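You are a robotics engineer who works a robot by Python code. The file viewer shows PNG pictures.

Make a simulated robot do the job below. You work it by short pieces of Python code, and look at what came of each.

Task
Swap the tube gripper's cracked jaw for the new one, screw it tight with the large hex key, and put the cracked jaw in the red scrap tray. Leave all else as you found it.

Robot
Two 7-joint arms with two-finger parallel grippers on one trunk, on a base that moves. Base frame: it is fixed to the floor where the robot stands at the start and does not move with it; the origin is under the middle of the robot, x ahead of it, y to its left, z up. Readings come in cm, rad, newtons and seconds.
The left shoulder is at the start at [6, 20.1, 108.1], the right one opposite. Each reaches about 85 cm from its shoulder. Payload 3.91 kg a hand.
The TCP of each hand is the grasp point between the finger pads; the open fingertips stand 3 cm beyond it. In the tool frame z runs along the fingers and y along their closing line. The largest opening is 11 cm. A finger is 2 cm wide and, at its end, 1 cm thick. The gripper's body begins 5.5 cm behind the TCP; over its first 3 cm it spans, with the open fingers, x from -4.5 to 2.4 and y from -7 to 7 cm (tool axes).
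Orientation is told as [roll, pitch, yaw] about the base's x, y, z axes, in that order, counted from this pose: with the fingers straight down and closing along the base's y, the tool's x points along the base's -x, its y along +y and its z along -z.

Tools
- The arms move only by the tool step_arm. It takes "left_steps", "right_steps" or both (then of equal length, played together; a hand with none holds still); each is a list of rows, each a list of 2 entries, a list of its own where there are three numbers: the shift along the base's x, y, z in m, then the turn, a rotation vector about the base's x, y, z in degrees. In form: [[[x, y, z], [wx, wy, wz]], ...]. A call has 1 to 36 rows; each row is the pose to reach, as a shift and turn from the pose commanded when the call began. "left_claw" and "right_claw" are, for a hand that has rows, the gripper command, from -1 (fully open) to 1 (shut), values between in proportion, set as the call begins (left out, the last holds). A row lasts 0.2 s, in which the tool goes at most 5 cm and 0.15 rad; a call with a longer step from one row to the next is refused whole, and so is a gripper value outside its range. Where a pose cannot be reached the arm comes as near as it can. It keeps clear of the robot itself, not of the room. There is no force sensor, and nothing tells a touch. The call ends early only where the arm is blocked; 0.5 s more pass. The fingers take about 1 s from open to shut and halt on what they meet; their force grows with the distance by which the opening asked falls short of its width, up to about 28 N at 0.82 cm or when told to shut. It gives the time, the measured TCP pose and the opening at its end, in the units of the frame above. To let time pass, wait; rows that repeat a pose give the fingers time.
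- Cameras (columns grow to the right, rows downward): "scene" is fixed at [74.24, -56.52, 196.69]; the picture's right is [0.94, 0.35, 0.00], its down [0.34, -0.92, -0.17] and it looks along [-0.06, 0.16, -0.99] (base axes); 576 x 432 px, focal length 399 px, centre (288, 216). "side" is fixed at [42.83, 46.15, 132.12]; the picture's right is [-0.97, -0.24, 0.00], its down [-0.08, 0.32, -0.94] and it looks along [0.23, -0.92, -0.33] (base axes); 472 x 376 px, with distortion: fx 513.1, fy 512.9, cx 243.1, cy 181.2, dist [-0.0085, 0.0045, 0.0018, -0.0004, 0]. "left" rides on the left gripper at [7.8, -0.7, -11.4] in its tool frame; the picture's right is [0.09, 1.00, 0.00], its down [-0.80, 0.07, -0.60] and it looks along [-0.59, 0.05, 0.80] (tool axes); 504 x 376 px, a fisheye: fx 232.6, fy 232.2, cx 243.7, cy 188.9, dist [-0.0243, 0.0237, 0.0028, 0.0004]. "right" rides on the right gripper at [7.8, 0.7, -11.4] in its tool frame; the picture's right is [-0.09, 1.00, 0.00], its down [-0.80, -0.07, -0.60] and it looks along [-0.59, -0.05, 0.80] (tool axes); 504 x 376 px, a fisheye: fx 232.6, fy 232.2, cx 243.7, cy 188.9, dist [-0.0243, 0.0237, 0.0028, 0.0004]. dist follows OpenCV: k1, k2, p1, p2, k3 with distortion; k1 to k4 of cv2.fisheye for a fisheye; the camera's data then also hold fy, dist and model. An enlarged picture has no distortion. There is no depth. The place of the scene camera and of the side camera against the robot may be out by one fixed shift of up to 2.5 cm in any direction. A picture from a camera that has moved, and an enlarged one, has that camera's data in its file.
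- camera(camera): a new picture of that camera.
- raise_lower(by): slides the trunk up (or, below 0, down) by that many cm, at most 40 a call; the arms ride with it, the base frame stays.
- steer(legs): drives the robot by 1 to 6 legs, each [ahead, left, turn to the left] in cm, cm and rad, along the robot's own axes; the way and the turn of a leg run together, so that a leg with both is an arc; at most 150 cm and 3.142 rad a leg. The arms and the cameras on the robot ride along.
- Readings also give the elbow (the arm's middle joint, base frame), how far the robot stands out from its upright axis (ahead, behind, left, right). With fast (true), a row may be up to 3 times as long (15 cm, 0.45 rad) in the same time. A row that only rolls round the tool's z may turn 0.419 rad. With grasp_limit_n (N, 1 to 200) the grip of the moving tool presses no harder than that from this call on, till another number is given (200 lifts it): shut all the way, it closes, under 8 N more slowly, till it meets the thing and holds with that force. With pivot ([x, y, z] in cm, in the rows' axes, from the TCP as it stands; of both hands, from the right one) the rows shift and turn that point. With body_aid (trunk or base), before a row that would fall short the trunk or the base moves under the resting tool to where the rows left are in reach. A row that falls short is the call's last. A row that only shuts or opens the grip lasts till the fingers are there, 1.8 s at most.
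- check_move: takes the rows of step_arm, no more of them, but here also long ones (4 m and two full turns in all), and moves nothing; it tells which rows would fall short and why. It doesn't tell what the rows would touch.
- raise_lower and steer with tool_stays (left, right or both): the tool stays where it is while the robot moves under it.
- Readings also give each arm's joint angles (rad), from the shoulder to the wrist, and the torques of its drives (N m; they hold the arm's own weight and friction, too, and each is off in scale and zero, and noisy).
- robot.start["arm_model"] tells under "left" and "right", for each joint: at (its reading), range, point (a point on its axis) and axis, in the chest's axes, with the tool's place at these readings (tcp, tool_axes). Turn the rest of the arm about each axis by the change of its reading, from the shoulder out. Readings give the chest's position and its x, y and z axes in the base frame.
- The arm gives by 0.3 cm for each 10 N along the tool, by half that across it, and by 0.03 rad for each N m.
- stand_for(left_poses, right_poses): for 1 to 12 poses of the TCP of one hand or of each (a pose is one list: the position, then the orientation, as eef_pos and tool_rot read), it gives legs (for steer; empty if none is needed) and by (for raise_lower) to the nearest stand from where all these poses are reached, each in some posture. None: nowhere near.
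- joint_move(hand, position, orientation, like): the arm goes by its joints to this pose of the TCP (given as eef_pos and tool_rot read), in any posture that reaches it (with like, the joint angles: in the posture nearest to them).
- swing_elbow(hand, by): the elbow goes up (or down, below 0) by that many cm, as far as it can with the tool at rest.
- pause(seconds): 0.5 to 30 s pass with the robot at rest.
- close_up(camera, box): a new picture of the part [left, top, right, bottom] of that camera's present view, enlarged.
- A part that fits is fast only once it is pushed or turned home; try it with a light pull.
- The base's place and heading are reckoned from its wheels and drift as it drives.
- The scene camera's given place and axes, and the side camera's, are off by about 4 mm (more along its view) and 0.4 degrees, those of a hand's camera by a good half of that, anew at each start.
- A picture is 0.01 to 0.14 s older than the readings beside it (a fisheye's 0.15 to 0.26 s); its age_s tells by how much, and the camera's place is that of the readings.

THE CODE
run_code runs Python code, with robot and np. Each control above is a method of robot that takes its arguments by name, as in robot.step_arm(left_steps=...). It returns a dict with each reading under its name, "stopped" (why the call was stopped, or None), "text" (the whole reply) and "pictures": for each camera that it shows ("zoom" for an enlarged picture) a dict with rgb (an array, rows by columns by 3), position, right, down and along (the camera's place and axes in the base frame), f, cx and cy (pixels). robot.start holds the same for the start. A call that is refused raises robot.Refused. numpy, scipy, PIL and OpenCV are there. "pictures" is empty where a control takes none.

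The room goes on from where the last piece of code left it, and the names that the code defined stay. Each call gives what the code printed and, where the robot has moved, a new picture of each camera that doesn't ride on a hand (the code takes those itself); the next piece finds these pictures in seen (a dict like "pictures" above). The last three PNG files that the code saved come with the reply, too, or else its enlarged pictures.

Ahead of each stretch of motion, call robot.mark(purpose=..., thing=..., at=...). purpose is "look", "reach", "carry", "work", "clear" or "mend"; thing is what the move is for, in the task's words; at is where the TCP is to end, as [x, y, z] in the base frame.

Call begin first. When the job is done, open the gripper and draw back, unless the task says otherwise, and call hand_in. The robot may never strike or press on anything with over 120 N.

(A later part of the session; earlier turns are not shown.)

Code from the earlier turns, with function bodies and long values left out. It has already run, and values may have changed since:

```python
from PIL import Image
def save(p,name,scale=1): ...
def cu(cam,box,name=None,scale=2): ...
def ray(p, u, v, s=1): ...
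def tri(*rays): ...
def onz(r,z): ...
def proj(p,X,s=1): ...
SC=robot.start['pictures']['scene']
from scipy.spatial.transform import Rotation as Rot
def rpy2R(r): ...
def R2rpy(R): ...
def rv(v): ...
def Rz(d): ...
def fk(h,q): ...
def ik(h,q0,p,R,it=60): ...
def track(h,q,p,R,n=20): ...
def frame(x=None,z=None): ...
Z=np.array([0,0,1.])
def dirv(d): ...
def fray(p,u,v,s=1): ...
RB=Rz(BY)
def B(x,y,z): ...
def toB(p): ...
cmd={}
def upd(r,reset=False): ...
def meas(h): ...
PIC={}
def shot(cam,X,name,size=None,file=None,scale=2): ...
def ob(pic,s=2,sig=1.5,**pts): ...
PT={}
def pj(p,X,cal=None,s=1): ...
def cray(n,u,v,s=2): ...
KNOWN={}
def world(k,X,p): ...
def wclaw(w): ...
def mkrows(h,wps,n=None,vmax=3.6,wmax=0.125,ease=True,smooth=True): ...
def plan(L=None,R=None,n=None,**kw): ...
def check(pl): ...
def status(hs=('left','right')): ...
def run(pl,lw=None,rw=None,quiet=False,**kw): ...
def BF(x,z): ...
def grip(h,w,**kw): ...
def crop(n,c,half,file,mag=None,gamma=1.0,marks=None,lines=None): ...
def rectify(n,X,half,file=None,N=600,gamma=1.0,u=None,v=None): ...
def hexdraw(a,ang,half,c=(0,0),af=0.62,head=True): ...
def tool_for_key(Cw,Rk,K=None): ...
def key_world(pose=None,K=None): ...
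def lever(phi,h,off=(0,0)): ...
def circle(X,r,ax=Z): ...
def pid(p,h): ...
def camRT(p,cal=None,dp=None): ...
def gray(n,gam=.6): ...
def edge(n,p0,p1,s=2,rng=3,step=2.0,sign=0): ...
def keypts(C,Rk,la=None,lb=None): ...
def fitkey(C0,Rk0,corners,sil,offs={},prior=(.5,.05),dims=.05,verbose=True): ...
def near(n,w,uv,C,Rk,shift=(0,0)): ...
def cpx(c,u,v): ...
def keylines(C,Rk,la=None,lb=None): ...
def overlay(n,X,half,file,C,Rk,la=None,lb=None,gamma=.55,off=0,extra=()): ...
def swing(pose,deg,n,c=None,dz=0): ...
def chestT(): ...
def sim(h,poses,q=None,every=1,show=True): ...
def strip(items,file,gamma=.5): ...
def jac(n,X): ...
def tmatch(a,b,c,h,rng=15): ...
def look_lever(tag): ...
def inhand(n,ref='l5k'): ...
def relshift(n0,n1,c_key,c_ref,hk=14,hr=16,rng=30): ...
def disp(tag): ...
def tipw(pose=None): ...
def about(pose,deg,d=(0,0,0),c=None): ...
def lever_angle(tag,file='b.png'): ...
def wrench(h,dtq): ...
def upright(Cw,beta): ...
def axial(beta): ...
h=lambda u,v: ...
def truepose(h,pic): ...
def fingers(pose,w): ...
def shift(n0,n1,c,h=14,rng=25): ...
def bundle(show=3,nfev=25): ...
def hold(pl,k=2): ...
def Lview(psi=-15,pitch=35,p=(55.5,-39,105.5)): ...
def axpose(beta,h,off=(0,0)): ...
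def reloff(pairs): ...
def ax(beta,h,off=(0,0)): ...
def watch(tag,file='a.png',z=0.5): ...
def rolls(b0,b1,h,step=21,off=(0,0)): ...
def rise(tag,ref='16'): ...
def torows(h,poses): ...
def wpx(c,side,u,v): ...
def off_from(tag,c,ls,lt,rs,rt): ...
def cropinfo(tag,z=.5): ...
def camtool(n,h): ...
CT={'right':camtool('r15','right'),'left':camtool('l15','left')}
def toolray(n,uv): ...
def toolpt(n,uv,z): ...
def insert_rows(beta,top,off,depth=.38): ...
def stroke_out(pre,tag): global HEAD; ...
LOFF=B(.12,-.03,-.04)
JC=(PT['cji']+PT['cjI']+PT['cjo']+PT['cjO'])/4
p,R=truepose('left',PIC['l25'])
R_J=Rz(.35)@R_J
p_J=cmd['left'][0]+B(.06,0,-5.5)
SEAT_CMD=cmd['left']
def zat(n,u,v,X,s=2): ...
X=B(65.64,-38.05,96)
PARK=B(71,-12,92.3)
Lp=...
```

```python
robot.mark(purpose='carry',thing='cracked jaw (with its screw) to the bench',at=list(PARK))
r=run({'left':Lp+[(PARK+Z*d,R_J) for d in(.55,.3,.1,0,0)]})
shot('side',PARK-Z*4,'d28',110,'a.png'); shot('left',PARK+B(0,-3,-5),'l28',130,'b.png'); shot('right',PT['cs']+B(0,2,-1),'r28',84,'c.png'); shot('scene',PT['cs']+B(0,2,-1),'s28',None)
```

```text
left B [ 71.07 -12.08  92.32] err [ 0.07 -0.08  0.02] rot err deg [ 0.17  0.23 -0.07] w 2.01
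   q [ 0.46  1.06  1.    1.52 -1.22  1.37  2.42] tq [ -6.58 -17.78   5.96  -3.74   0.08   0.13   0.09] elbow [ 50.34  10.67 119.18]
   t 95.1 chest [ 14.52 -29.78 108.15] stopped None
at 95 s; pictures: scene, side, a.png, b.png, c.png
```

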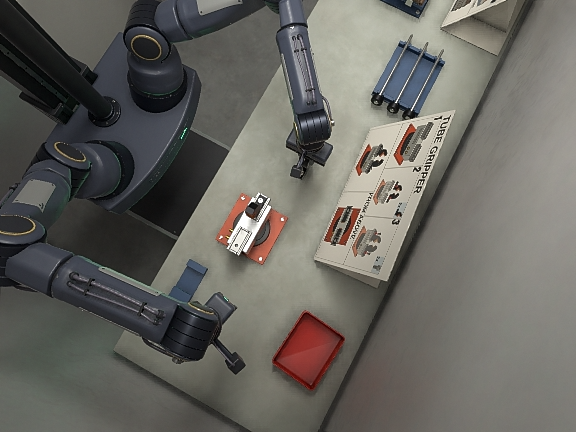

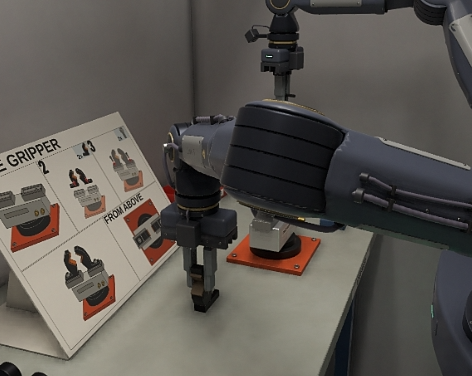

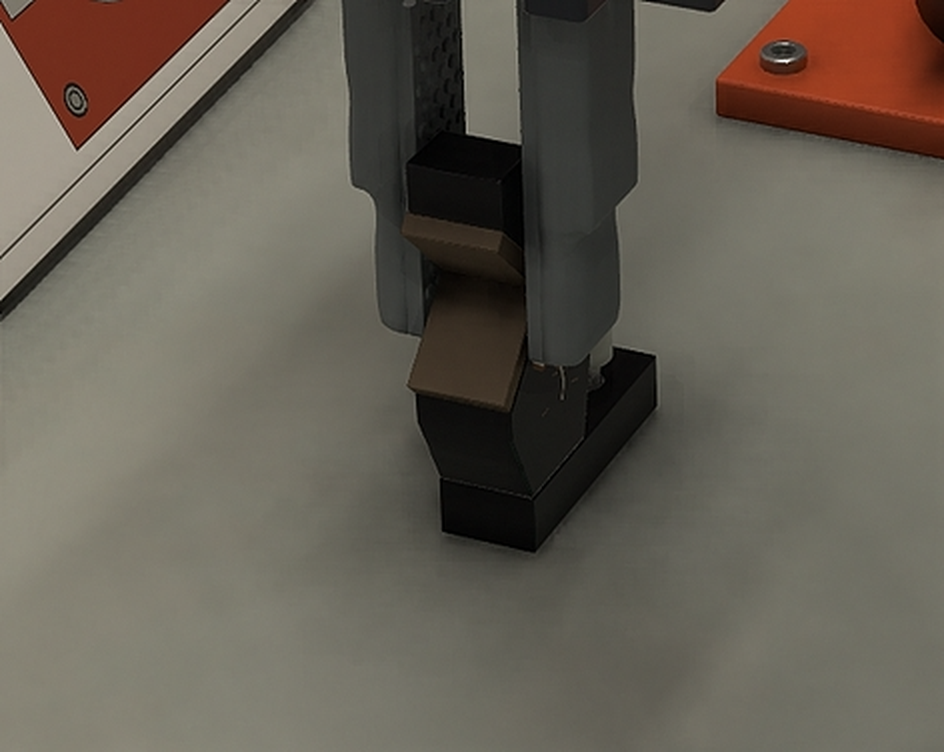

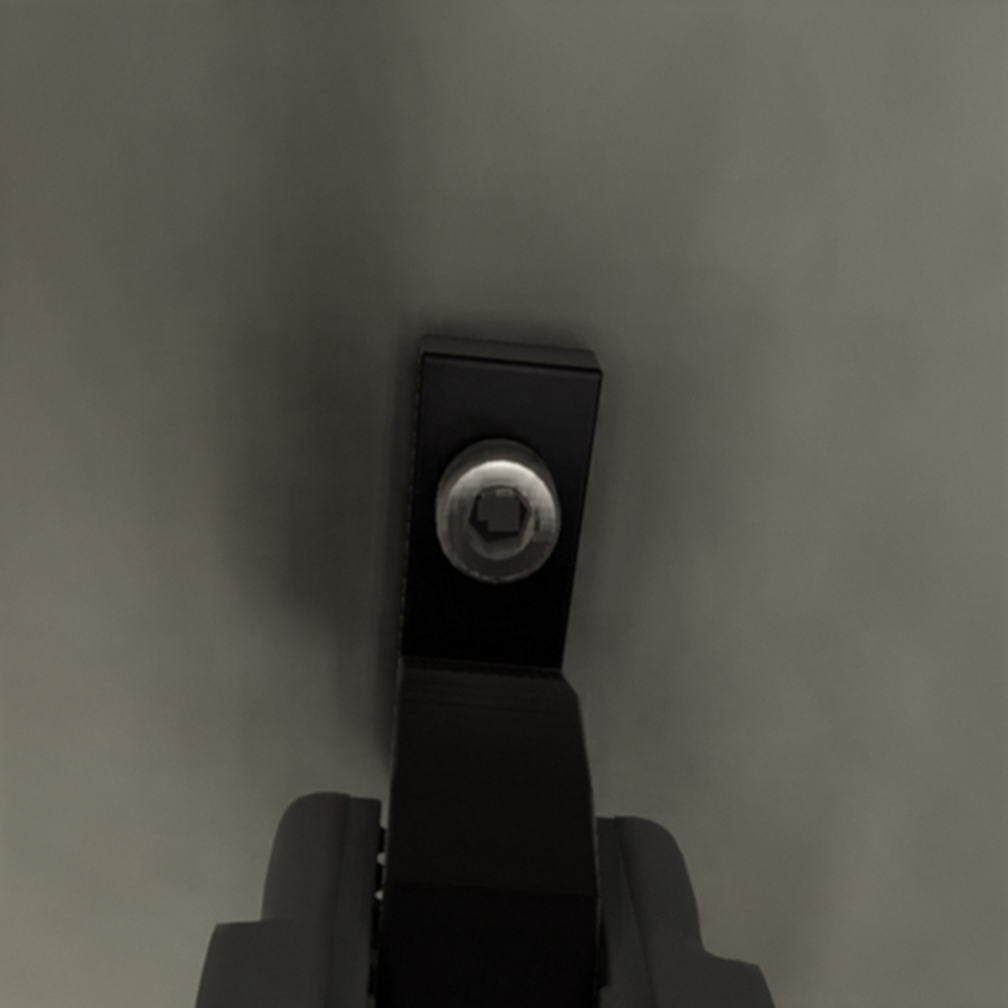

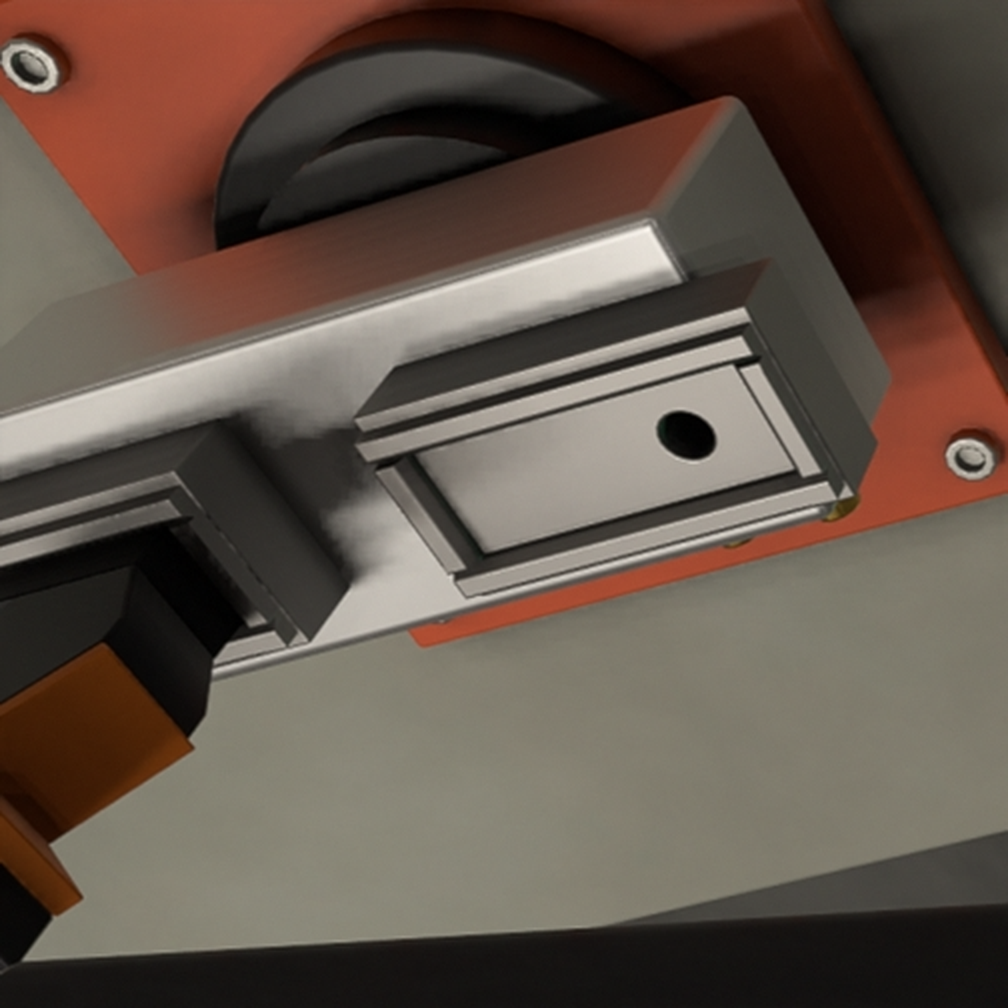

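```python
top=[onz(cray('S3',*uv),93.25) for uv in [(529,328),(592,366),(563,408),(495,373)]]
fb=[onz(cray('S3',*uv),85.0) for uv in [(690,403),(568,571),(503,531)]]
ft=[onz(cray('S3',*uv),86.2) for uv in [(627,339),(691,379),(569,546),(504,507)]]
print([toB(x) for x in top]);print([toB(x) for x in fb]);print([toB(x) for x in ft])
d=toB((ft[0]-ft[3])+(ft[1]-ft[2])+(fb[0]-fb[1])); NYAW=np.degrees(np.arctan2(d[1],d[0])); print(NYAW)
print('blue plate corner',toB(onz(cray('S3',0,0),85)),toB(onz(ray(SC,418,18),85)+[1.4,.9,0]),toB(onz(ray(SC,380,0),85)+[1.4,.9,0]))
NT=np.mean(top,0); nf=RB@dirv(NYAW)
R_N=frame(x=nf,z=-Z); p_N=NT+nf*.9-Z*1.0-LOFF
preN=p_N+Z*5.5
def yawR(a): return BF(dirv(a),-Z)
Lp=mkrows('left',[(PARK+Z*2.5,R_J),(PARK+B(-.5,.5,6),yawR(-97)),(B(63,3,101),yawR(-185)),(preN+Z*1.2,yawR(NYAW+12)),(preN,R_N)],wmax=.14)
print(len(Lp),toB(p_N),max(Rot.from_matrix(a[1]@b[1].T).magnitude() for a,b in zip(Lp[1:],Lp[:-1]))); sim('left',Lp,every=4); r=check({'left':Lp})
```

```text
[array([54.81, 14.44, 93.25]), array([56.57, 14.29, 93.25]), array([56.47, 13.02, 93.25]), array([54.65, 13.05, 93.25])]
[array([57.15, 19.26, 85.  ]), array([56.59, 13.74, 85.  ]), array([54.64, 13.92, 85.  ])]
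[array([55.22, 19.37, 86.2 ]), array([57.14, 19.17, 86.2 ]), array([56.57, 13.72, 86.2 ]), array([54.65, 13.88, 86.2 ])]
84.13511688129232
blue plate corner [36.31 20.81 85.  ] [79.32 46.78 85.  ] [66.17 46.82 85.  ]
26 [55.6  14.62 92.29] 0.13956211376439254
0 [ 0.46  1.04  1.02  1.51 -1.2   1.39  2.42] 0.0 elbow [ 50.47  10.81 119.73]
4 [ 0.58  0.93  1.16  1.57 -1.15  1.49  1.91] 0.0 elbow [ 47.03  13.69 121.93]
8 [ 0.78  0.89  1.3   1.67 -1.16  1.53  1.29] 0.0 elbow [ 42.88  17.57 121.72]
12 [ 0.99  0.88  1.44  1.73 -1.17  1.58  0.64] 0.0 elbow [ 38.4   20.71 120.98]
16 [ 1.2   0.91  1.57  1.78 -1.22  1.63 -0.  ] 0.0 elbow [ 33.98  23.27 119.11]
20 [ 1.38  0.97  1.68  1.82 -1.28  1.67 -0.66] 0.0 elbow [ 29.52  25.05 116.77]
24 [ 1.48  1.04  1.74  1.84 -1.34  1.71 -1.25] 0.0 elbow [ 26.83  25.92 114.34]
25 [ 1.48  1.04  1.73  1.84 -1.35  1.71 -1.3 ] 0.0 elbow [ 26.84  25.96 114.09]
every row is in reach
at 95 s; pictures: scene, side
```

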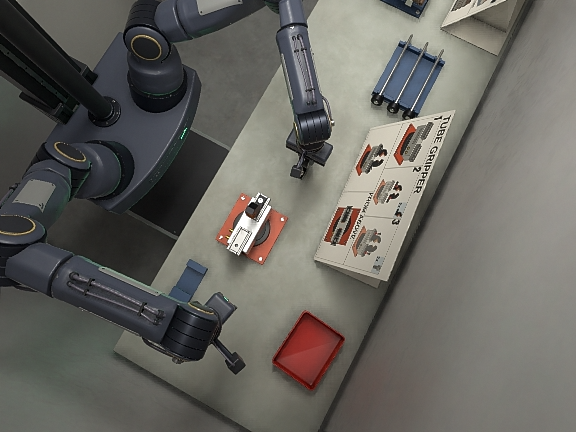

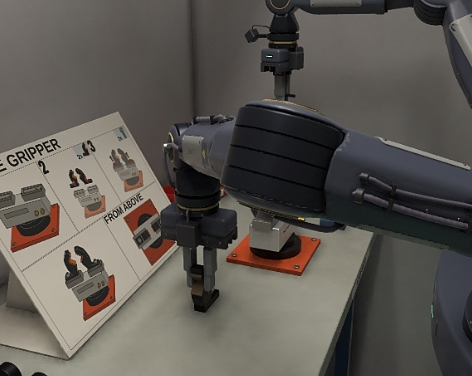

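```python
robot.mark(purpose='clear',thing='cracked jaw',at=list(PARK+Z*6))
r=grip('left',4.0,quiet=True)
robot.mark(purpose='reach',thing='new jaw',at=list(p_N))
r=run(hold({'left':Lp}))
shot('left',NT+nf*2-Z*4,'l29',120,'a.png'); shot('side',PARK-Z*4,'d29',110,'b.png'); shot('scene',PARK-Z*4,'s29',None,'c.png')
```

```text
left B [55.72 14.63 97.58] err [ 0.12  0.   -0.21] rot err deg [0.12 0.05 0.04] w 3.99
   q [ 1.48  1.03  1.73  1.83 -1.34  1.7  -1.3 ] tq [ -2.05 -15.12   5.26  -2.23   0.03   0.12   0.12] elbow [ 26.92  25.64 114.11]
   t 101.6 chest [ 14.37 -29.67 107.98] stopped None
at 102 s; pictures: scene, side, a.png, b.png, c.png
```

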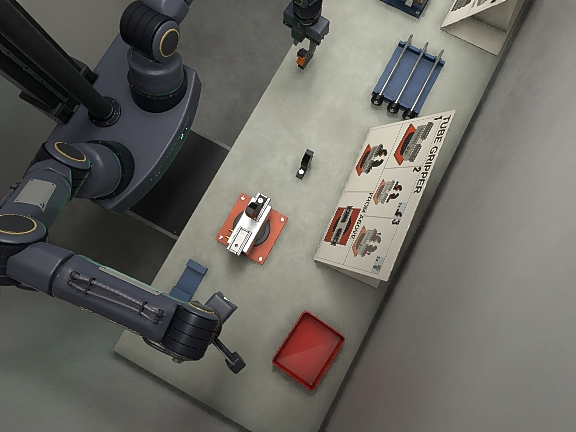

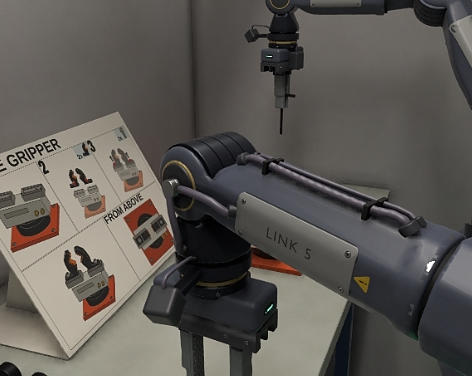

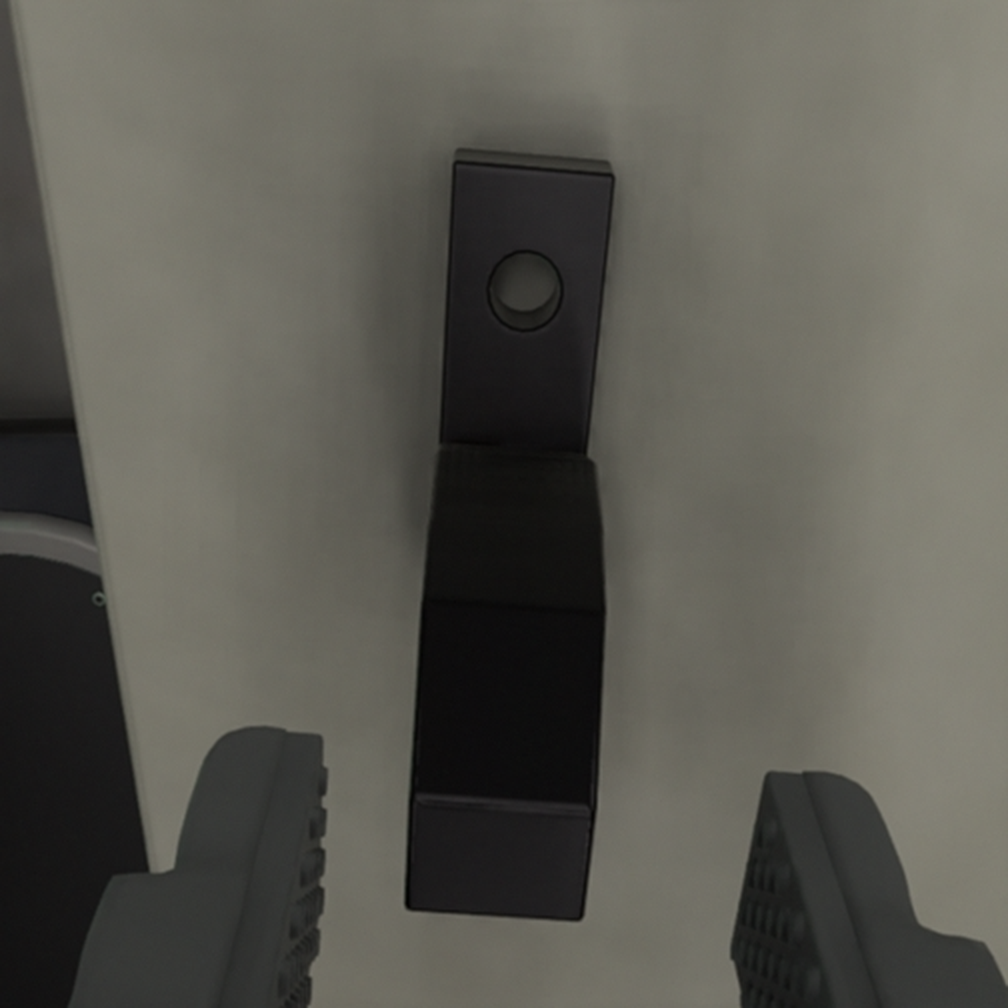

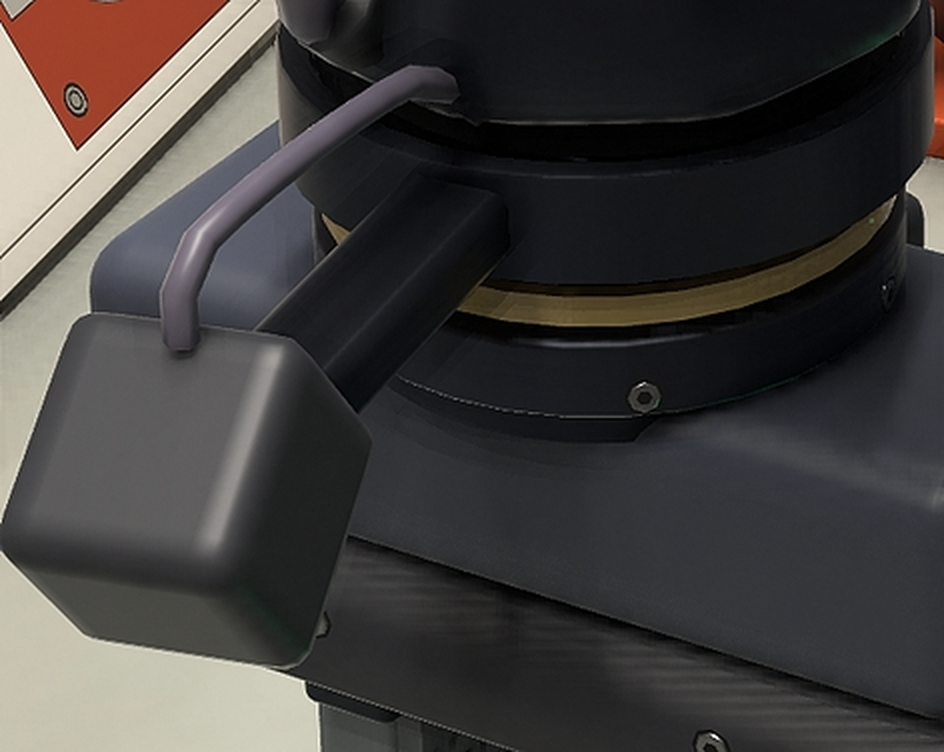

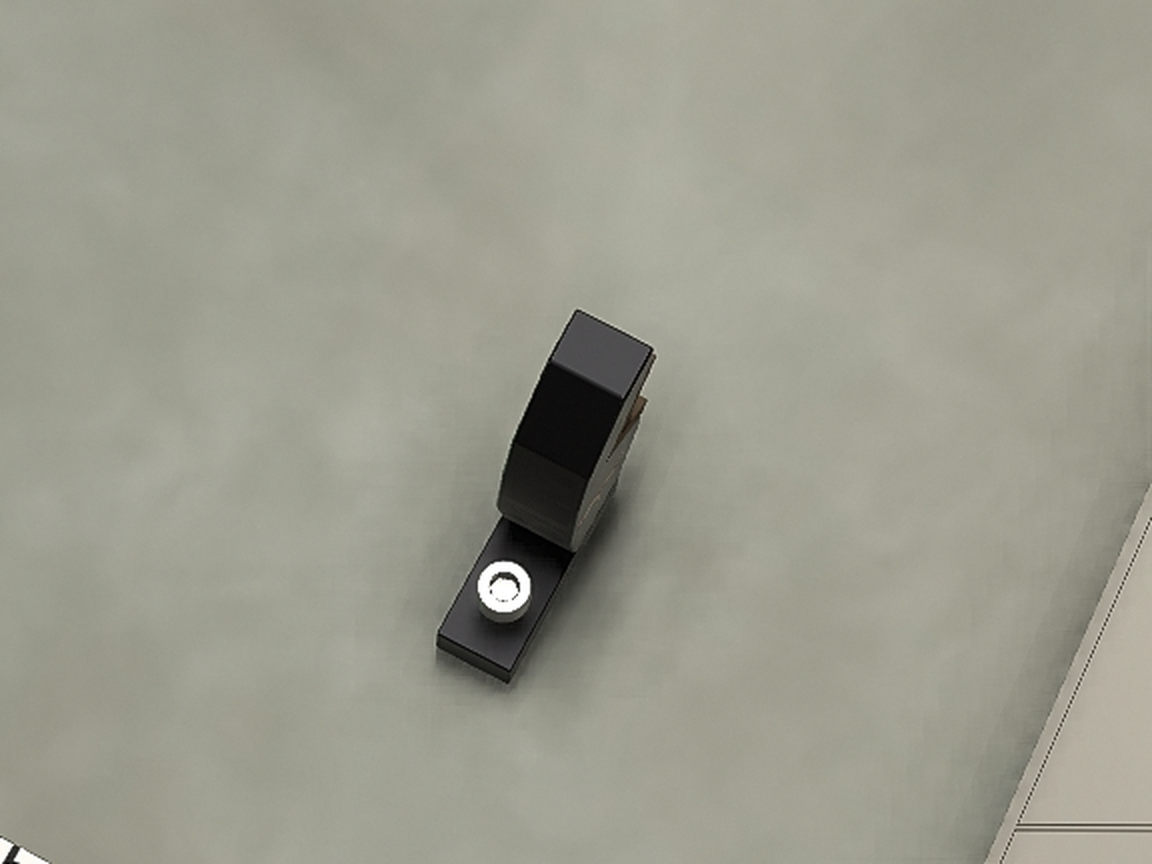

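```python
CT['left']=camtool('l25','left')
def tp(n,pts,z): return np.array([toolpt(n,np.array(uv)/2,z) for uv in pts])
a=tp('l25',[(421,822),(599,833),(588,942),(416,934)],4.52); print('old top',a.mean(0),a)
for zt in(4.3,4.45):
    b=tp('l29',[(414,794),(592,803),(584,921),(405,910)],zt); f=tp('l29',[(453,162),(614,176),(525,291),(441,443),(587,455)],zt+7.05)
    print(zt,'new top',b.mean(0),'foot',f.tolist())
    print('  len',f[:2,0].mean()-b.mean(0)[0],'hole',f[2,0]-b.mean(0)[0],'yaw',np.degrees(np.arctan2(f[:2,1].mean()-f[3:,1].mean(),f[:2,0].mean()-f[3:,0].mean())),np.degrees(np.arctan2(f[:2,1].mean()-b[:,1].mean(),f[:2,0].mean()-b[:,0].mean())))
g=tp('l28',[(421,352),(603,372),(401,657),(562,668)],6.1); print('old foot in hand',g)
```

```text
old top [-0.87 -0.09  4.52] [[-0.21 -1.05  4.52]
 [-0.17  0.84  4.52]
 [-1.51  0.89  4.52]
 [-1.57 -1.02  4.52]]
4.3 new top [-0.76 -0.35  4.3 ] foot [[4.746263698972797, -1.3698597243880708, 11.35], [4.76457657860979, 0.5697624865993596, 11.35], [3.4118840088593787, -0.37746250038884555, 11.35], [1.4963934258079954, -1.304863188517504, 11.35], [1.5086816914803274, 0.6247722028862275, 11.35]]
  len 5.5105231143162845 hole 4.166986984384369 yaw -1.0567660981188784 -0.5081257012844294
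4.45 new top [-0.84 -0.34  4.45] foot [[4.72709991141563, -1.3718659538188511, 11.499999999999998], [4.745534544239927, 0.5806518361837196, 11.499999999999998], [3.3838485974196937, -0.37287077649449196, 11.499999999999998], [1.4556228744907775, -1.3064372884545707, 11.499999999999998], [1.4679928387021546, 0.6360272845904607, 11.499999999999998]]
  len 5.572493607667359 hole 4.220024977259274 yaw -1.056766098118878 -0.5280883949487345
old foot in hand [[ 4.85 -1.05  6.1 ]
 [ 4.83  0.92  6.1 ]
 [ 1.53 -1.03  6.1 ]
 [ 1.56  0.92  6.1 ]]
at 102 s; pictures: none, as the robot has not moved
```

```python
p,R=cmd['left']
R_N=rv(R@np.radians([0,0,-.6]))@R; p_N=p+R@np.array([.06,-.30,5.4])
r=run(plan(L=[(p_N+Z*2.8,R_N),(p_N,R_N)],n=5),lw=3.2,quiet=True)
r=grip('left',0)
shot('left',p_N+nf*3-Z*5,'l30',130,'a.png')
print(tp('l26',[(451,249),(640,268)],6.1))
```

```text
left B [55.55 14.7  92.34] err [ 0.25 -0.01 -0.05] rot err deg [ 0.1  -0.12 -0.1 ] w 1.99
   q [ 1.5   1.11  1.63  1.89 -1.45  1.61 -1.28] tq [ -2.12 -14.44   5.35  -2.04  -0.05   0.3    0.01] elbow [ 26.35  26.23 111.46]
   t 103.8 chest [ 14.43 -29.69 107.75] stopped None
[[ 4.86 -1.05  6.1 ]
 [ 4.85  0.9   6.1 ]]
at 104 s; pictures: scene, side, a.png
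```

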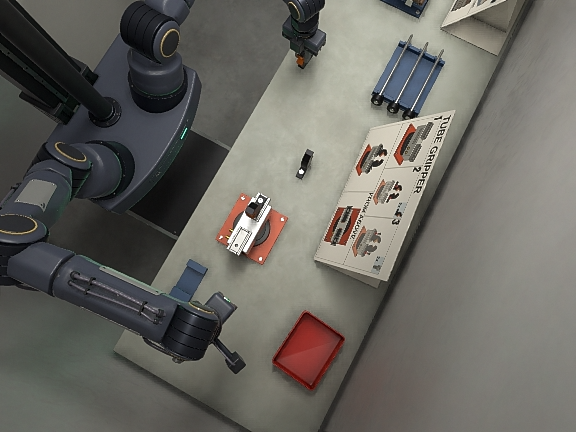

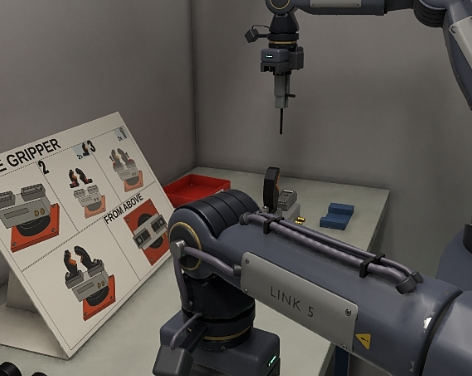

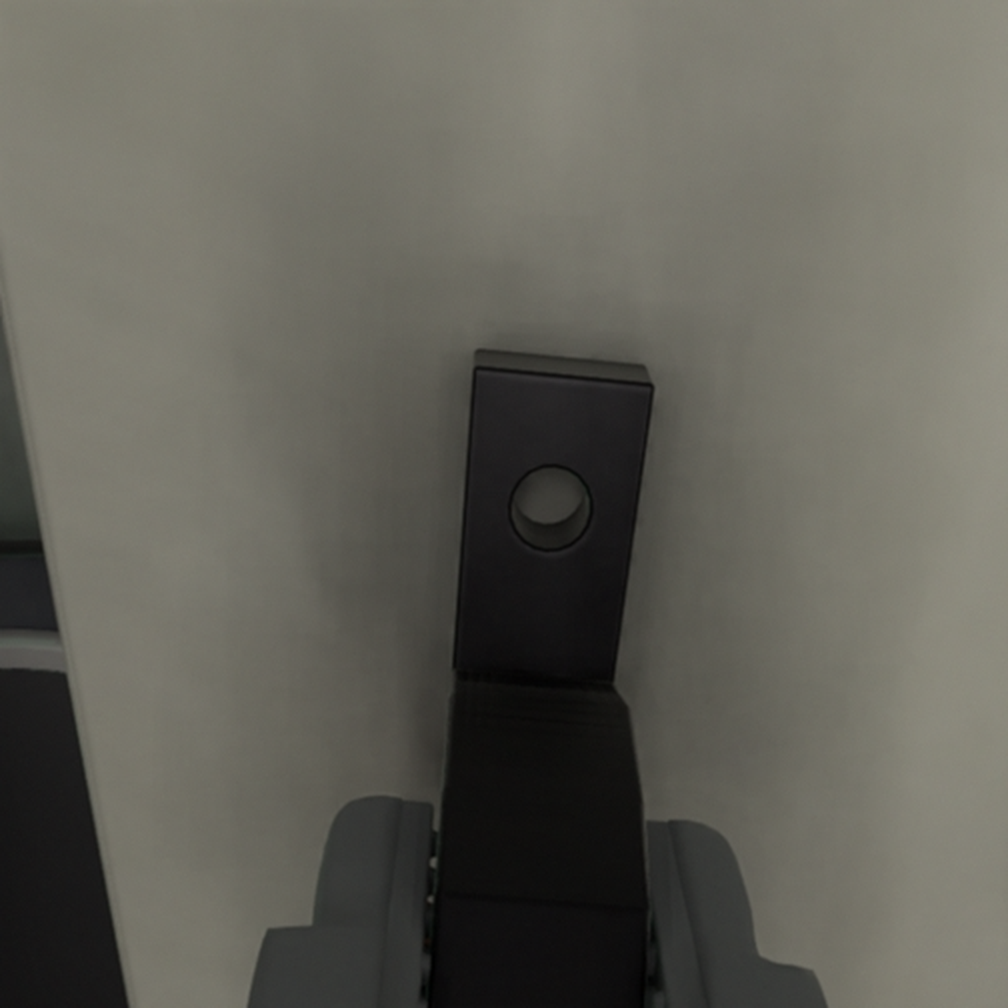

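```python
g2=tp('l30',[(474,366),(654,384),(454,668),(614,682),(551,508)],6.1); print(g2)
dx=g2[:2,0].mean()-4.85; dy=g2[:2,1].mean()+.07; print(dx,dy)
ps,Rs=SEAT_CMD; ps=ps-Rs@np.array([dx,dy,0])
Lp=mkrows('left',[(p_N+Z*2.5,R_N),(p_N+B(.5,-3,6),yawR(NYAW+12)),(B(58,-8,103),yawR(180)),(B(60,-30,106.5),yawR(245)),(B(62,-39.3,106),yawR(264)),(ps+B(-.3,-.2,2.4),Rs),(ps+Z*1.0,Rs)],wmax=.14,vmax=3.8)
print(len(Lp),max(Rot.from_matrix(a[1]@b[1].T).magnitude() for a,b in zip(Lp[1:],Lp[:-1]))); sim('left',Lp,every=5)
pl=hold({'left':Lp}); t=robot.check_move(left_steps=torows('left',pl['left']))['text']; print(t)
if 'every row' in t:
    robot.mark(purpose='carry',thing='new jaw to its seat on the tube gripper',at=list(ps))
    r=run(pl)
    shot('left',PT['cs']+B(0,1,1),'l31',130,'a.png'); shot('right',PT['cs']+B(0,2,0),'r31',84,'b.png'); shot('side',JC-Z*5,'d31',None,'c.png')
```

```text
[[ 4.72 -1.03  6.1 ]
 [ 4.71  0.92  6.1 ]
 [ 1.42 -1.01  6.1 ]
 [ 1.42  0.93  6.1 ]
 [ 3.35 -0.05  6.1 ]]
-0.1351968741038938 0.018018361997629795
27 0.13790275706350352
0 [ 1.49  1.09  1.65  1.88 -1.41  1.64 -1.28] 0.0 elbow [ 26.42  26.3  112.12]
5 [ 1.31  0.92  1.68  1.93 -1.21  1.64 -0.44] 0.0 elbow [ 31.07  24.35 117.94]
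10 [ 1.02  0.79  1.54  1.95 -1.07  1.54  0.47] 0.0 elbow [ 36.66  20.26 123.15]
15 [ 0.56  0.73  1.3   1.86 -0.95  1.48  1.37] 0.0 elbow [ 43.2   12.86 127.3 ]
20 [ 0.04  0.83  1.05  1.61 -0.9   1.5   2.23] 0.0 elbow [ 49.07   1.66 128.89]
25 [-0.33  1.1   0.83  1.1  -0.93  1.55  2.7 ] 0.0 elbow [ 52.74 -10.96 125.48]
26 [-0.32  1.11  0.82  1.1  -0.94  1.53  2.7 ] 0.0 elbow [ 53.02 -10.96 125.01]
every row is in reach
left B [ 66.61 -39.1  103.29] err [ 0.08 -0.02 -0.06] rot err deg [-0.12  0.17 -0.19] w 1.99
   q [-0.31  1.12  0.84  1.12 -0.95  1.53  2.71] tq [ -6.31 -19.75   4.81  -5.48   0.07   0.09   0.07] elbow [ 53.08 -10.74 125.42]
   t 110.5 chest [ 14.48 -29.96 108.11] stopped None
at 111 s; pictures: scene, side, a.png, b.png, c.png
```

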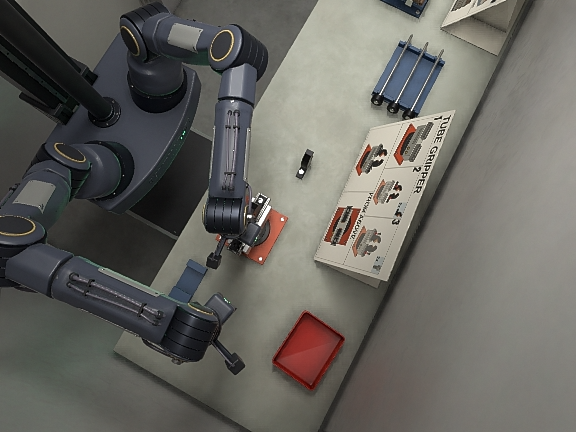

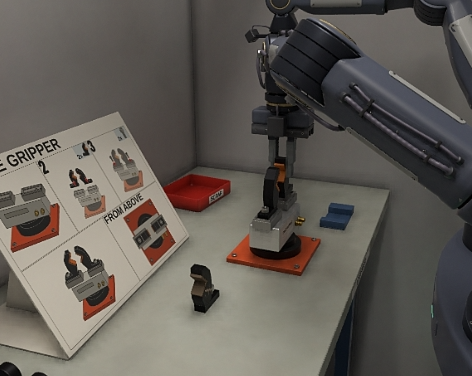

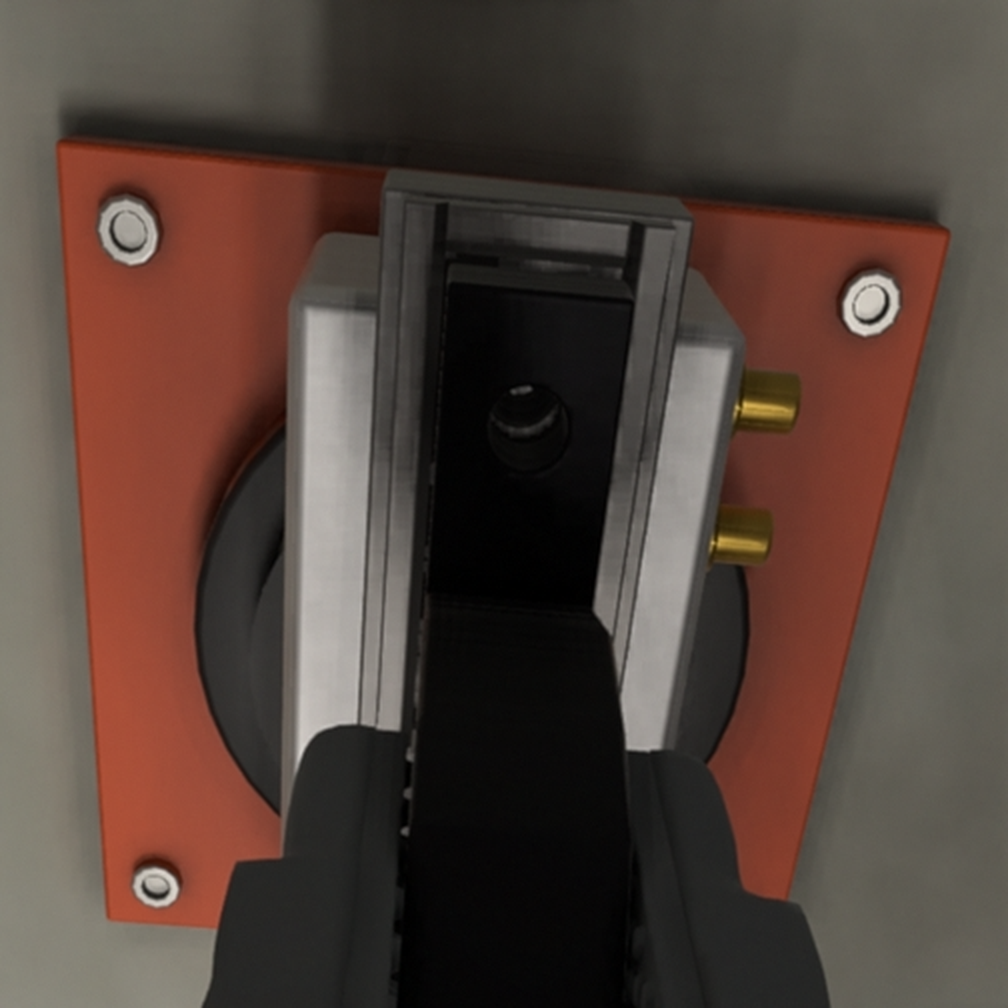

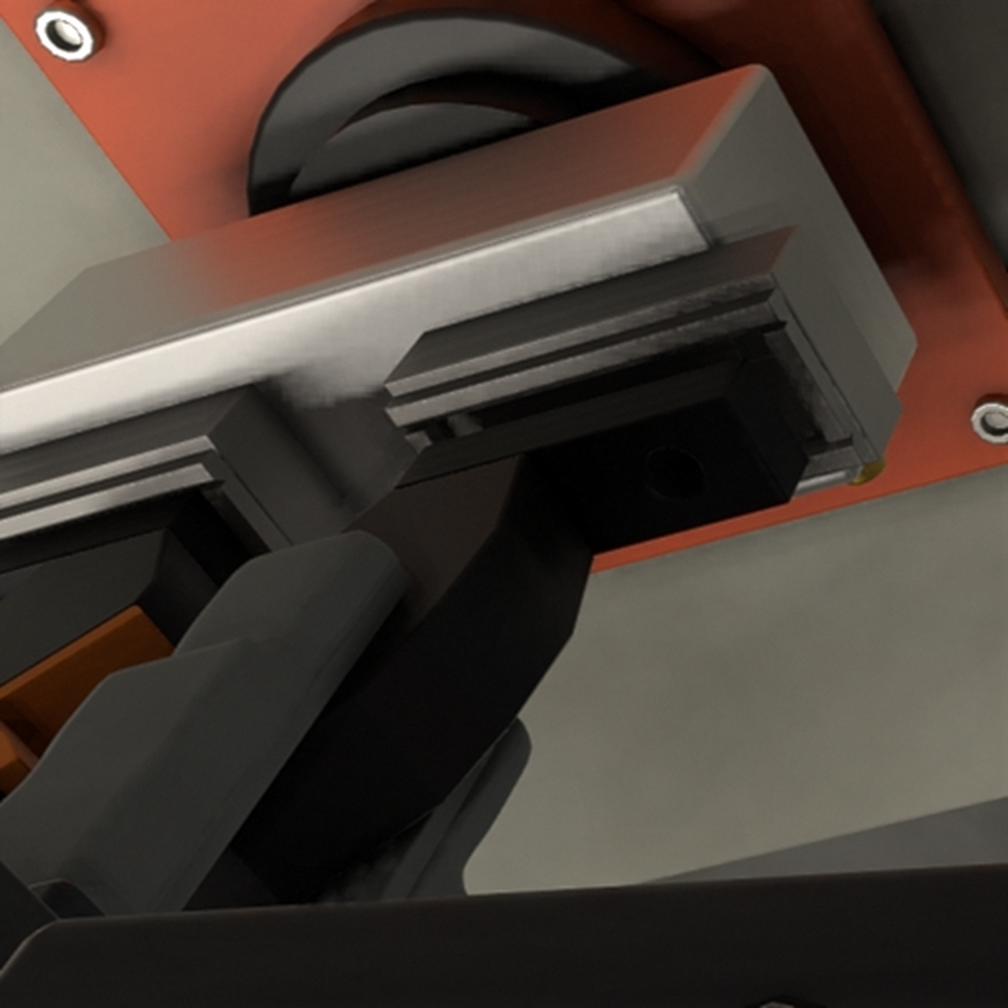

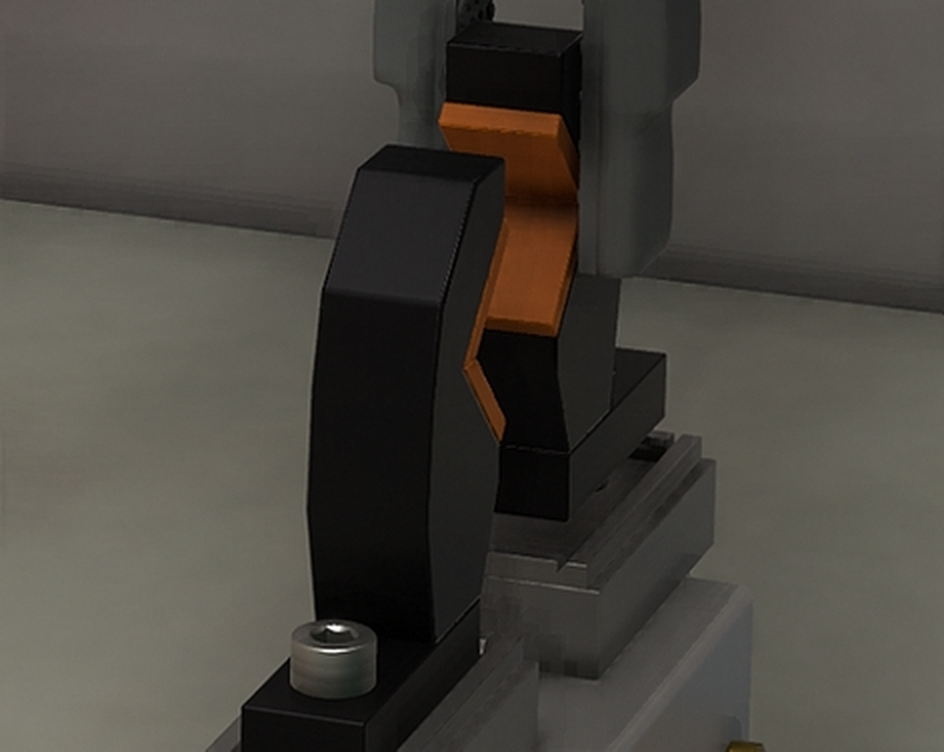

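```python
s26=tp('l26',[(385,165),(712,197),(360,712)],7.05); s31=tp('l31',[(384,191),(692,220),(358,724)],8.05)
f26=tp('l26',[(451,249),(640,268),(431,569),(603,587)],6.1); f31=tp('l31',[(447,281),(634,299),(427,593),(594,611)],6.1)
print(s26,s31,f26,f31,sep='\n')
print('foot-seat old',f26[:2].mean(0)-s26[:2].mean(0),'new',f31[:2].mean(0)-s31[:2].mean(0))
p26=tp('l26',[(119,206),(893,284),(150,884)],15.95); p31=tp('l31',[(128,230),(870,303),(156,884)],16.95); print(p26,p31,sep='\n')
print('side view: foot corner',[toB(tri(cray(n,*uv),(B(65.64,-38.1,0),Z))[0]) for n,uv in(('d27',(567,546)),('d31',(568,520)))])
print([toB(onz(cray(n,*uv),z)) for n,uv,z in(('r27',(715,410),97.8),('r27',(780,518),97.8),('r31',(724,396),97.3),('r31',(788,503),97.3))])
```

```text
[[ 5.44 -1.8   7.05]
 [ 5.44  1.67  7.05]
 [-0.75 -1.81  7.05]]
[[ 5.24 -1.82  8.05]
 [ 5.25  1.66  8.05]
 [-1.18 -1.85  8.05]]
[[ 4.86 -1.05  6.1 ]
 [ 4.85  0.9   6.1 ]
 [ 1.53 -1.03  6.1 ]
 [ 1.49  0.98  6.1 ]]
[[ 4.72 -1.05  6.1 ]
 [ 4.72  0.9   6.1 ]
 [ 1.42 -1.04  6.1 ]
 [ 1.38  0.93  6.1 ]]
foot-seat old [-0.58 -0.01 -0.95] new [-0.52  0.01 -1.95]
[[ 3.45 -6.33 15.95]
 [ 3.39  6.17 15.95]
 [-9.02 -6.35 15.95]]
[[ 3.21 -6.37 16.95]
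 [ 3.18  6.15 16.95]
 [-9.3  -6.39 16.95]]
side view: foot corner [array([ 65.64, -38.1 ,  96.56]), array([ 65.63, -38.1 ,  96.  ])]
[array([ 67.91, -43.84,  97.8 ]), array([ 65.95, -43.8 ,  97.8 ]), array([ 67.84, -43.77,  97.3 ]), array([ 65.89, -43.73,  97.3 ])]
at 111 s; pictures: none, as the robot has not moved
```

```python
p,R=cmd['left']; p=p+R@np.array([-.07,-.02,0])
r=run({'left':[(p-Z*d,R) for d in(.2,.45,.7,.9,1.08,1.08,1.08)]})
shot('left',PT['cs']+B(0,1,1),'l32',130,'a.png'); shot('right',PT['cs']+B(0,2,0),'r32',84,'b.png'); shot('side',JC-Z*4,'d32',None)
def pair(n0,n1,X,half,file,gamma=.55):
    ims=[]
    for n in(n0,n1):
        c=pj(PIC[n],X); x0,y0=int(c[0]-half),int(c[1]-half)
        a=np.asarray(Image.fromarray(PIC[n]['rgb']).crop((x0,y0,x0+2*half,y0+2*half)).resize((750,750),Image.BICUBIC)); ims.append((255*(a/255.)**gamma).astype(np.uint8))
    Image.fromarray(np.hstack(ims)).save(file)
pair('d26','d32',B(66,-39,96),80,'c.png')
```

```text
left B [ 66.61 -39.04 102.26] err [ 0.06 -0.03 -0.01] rot err deg [-0.11 -0.   -0.07] w 1.99
   q [-0.3   1.12  0.83  1.14 -0.95  1.5   2.71] tq [ -5.84 -16.89   3.7   -4.06   0.24   0.4    0.07] elbow [ 53.34 -10.54 124.88]
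   t 112.0 chest [ 14.47 -29.96 108.12] stopped None
at 112 s; pictures: scene, side, a.png, b.png, c.png
```

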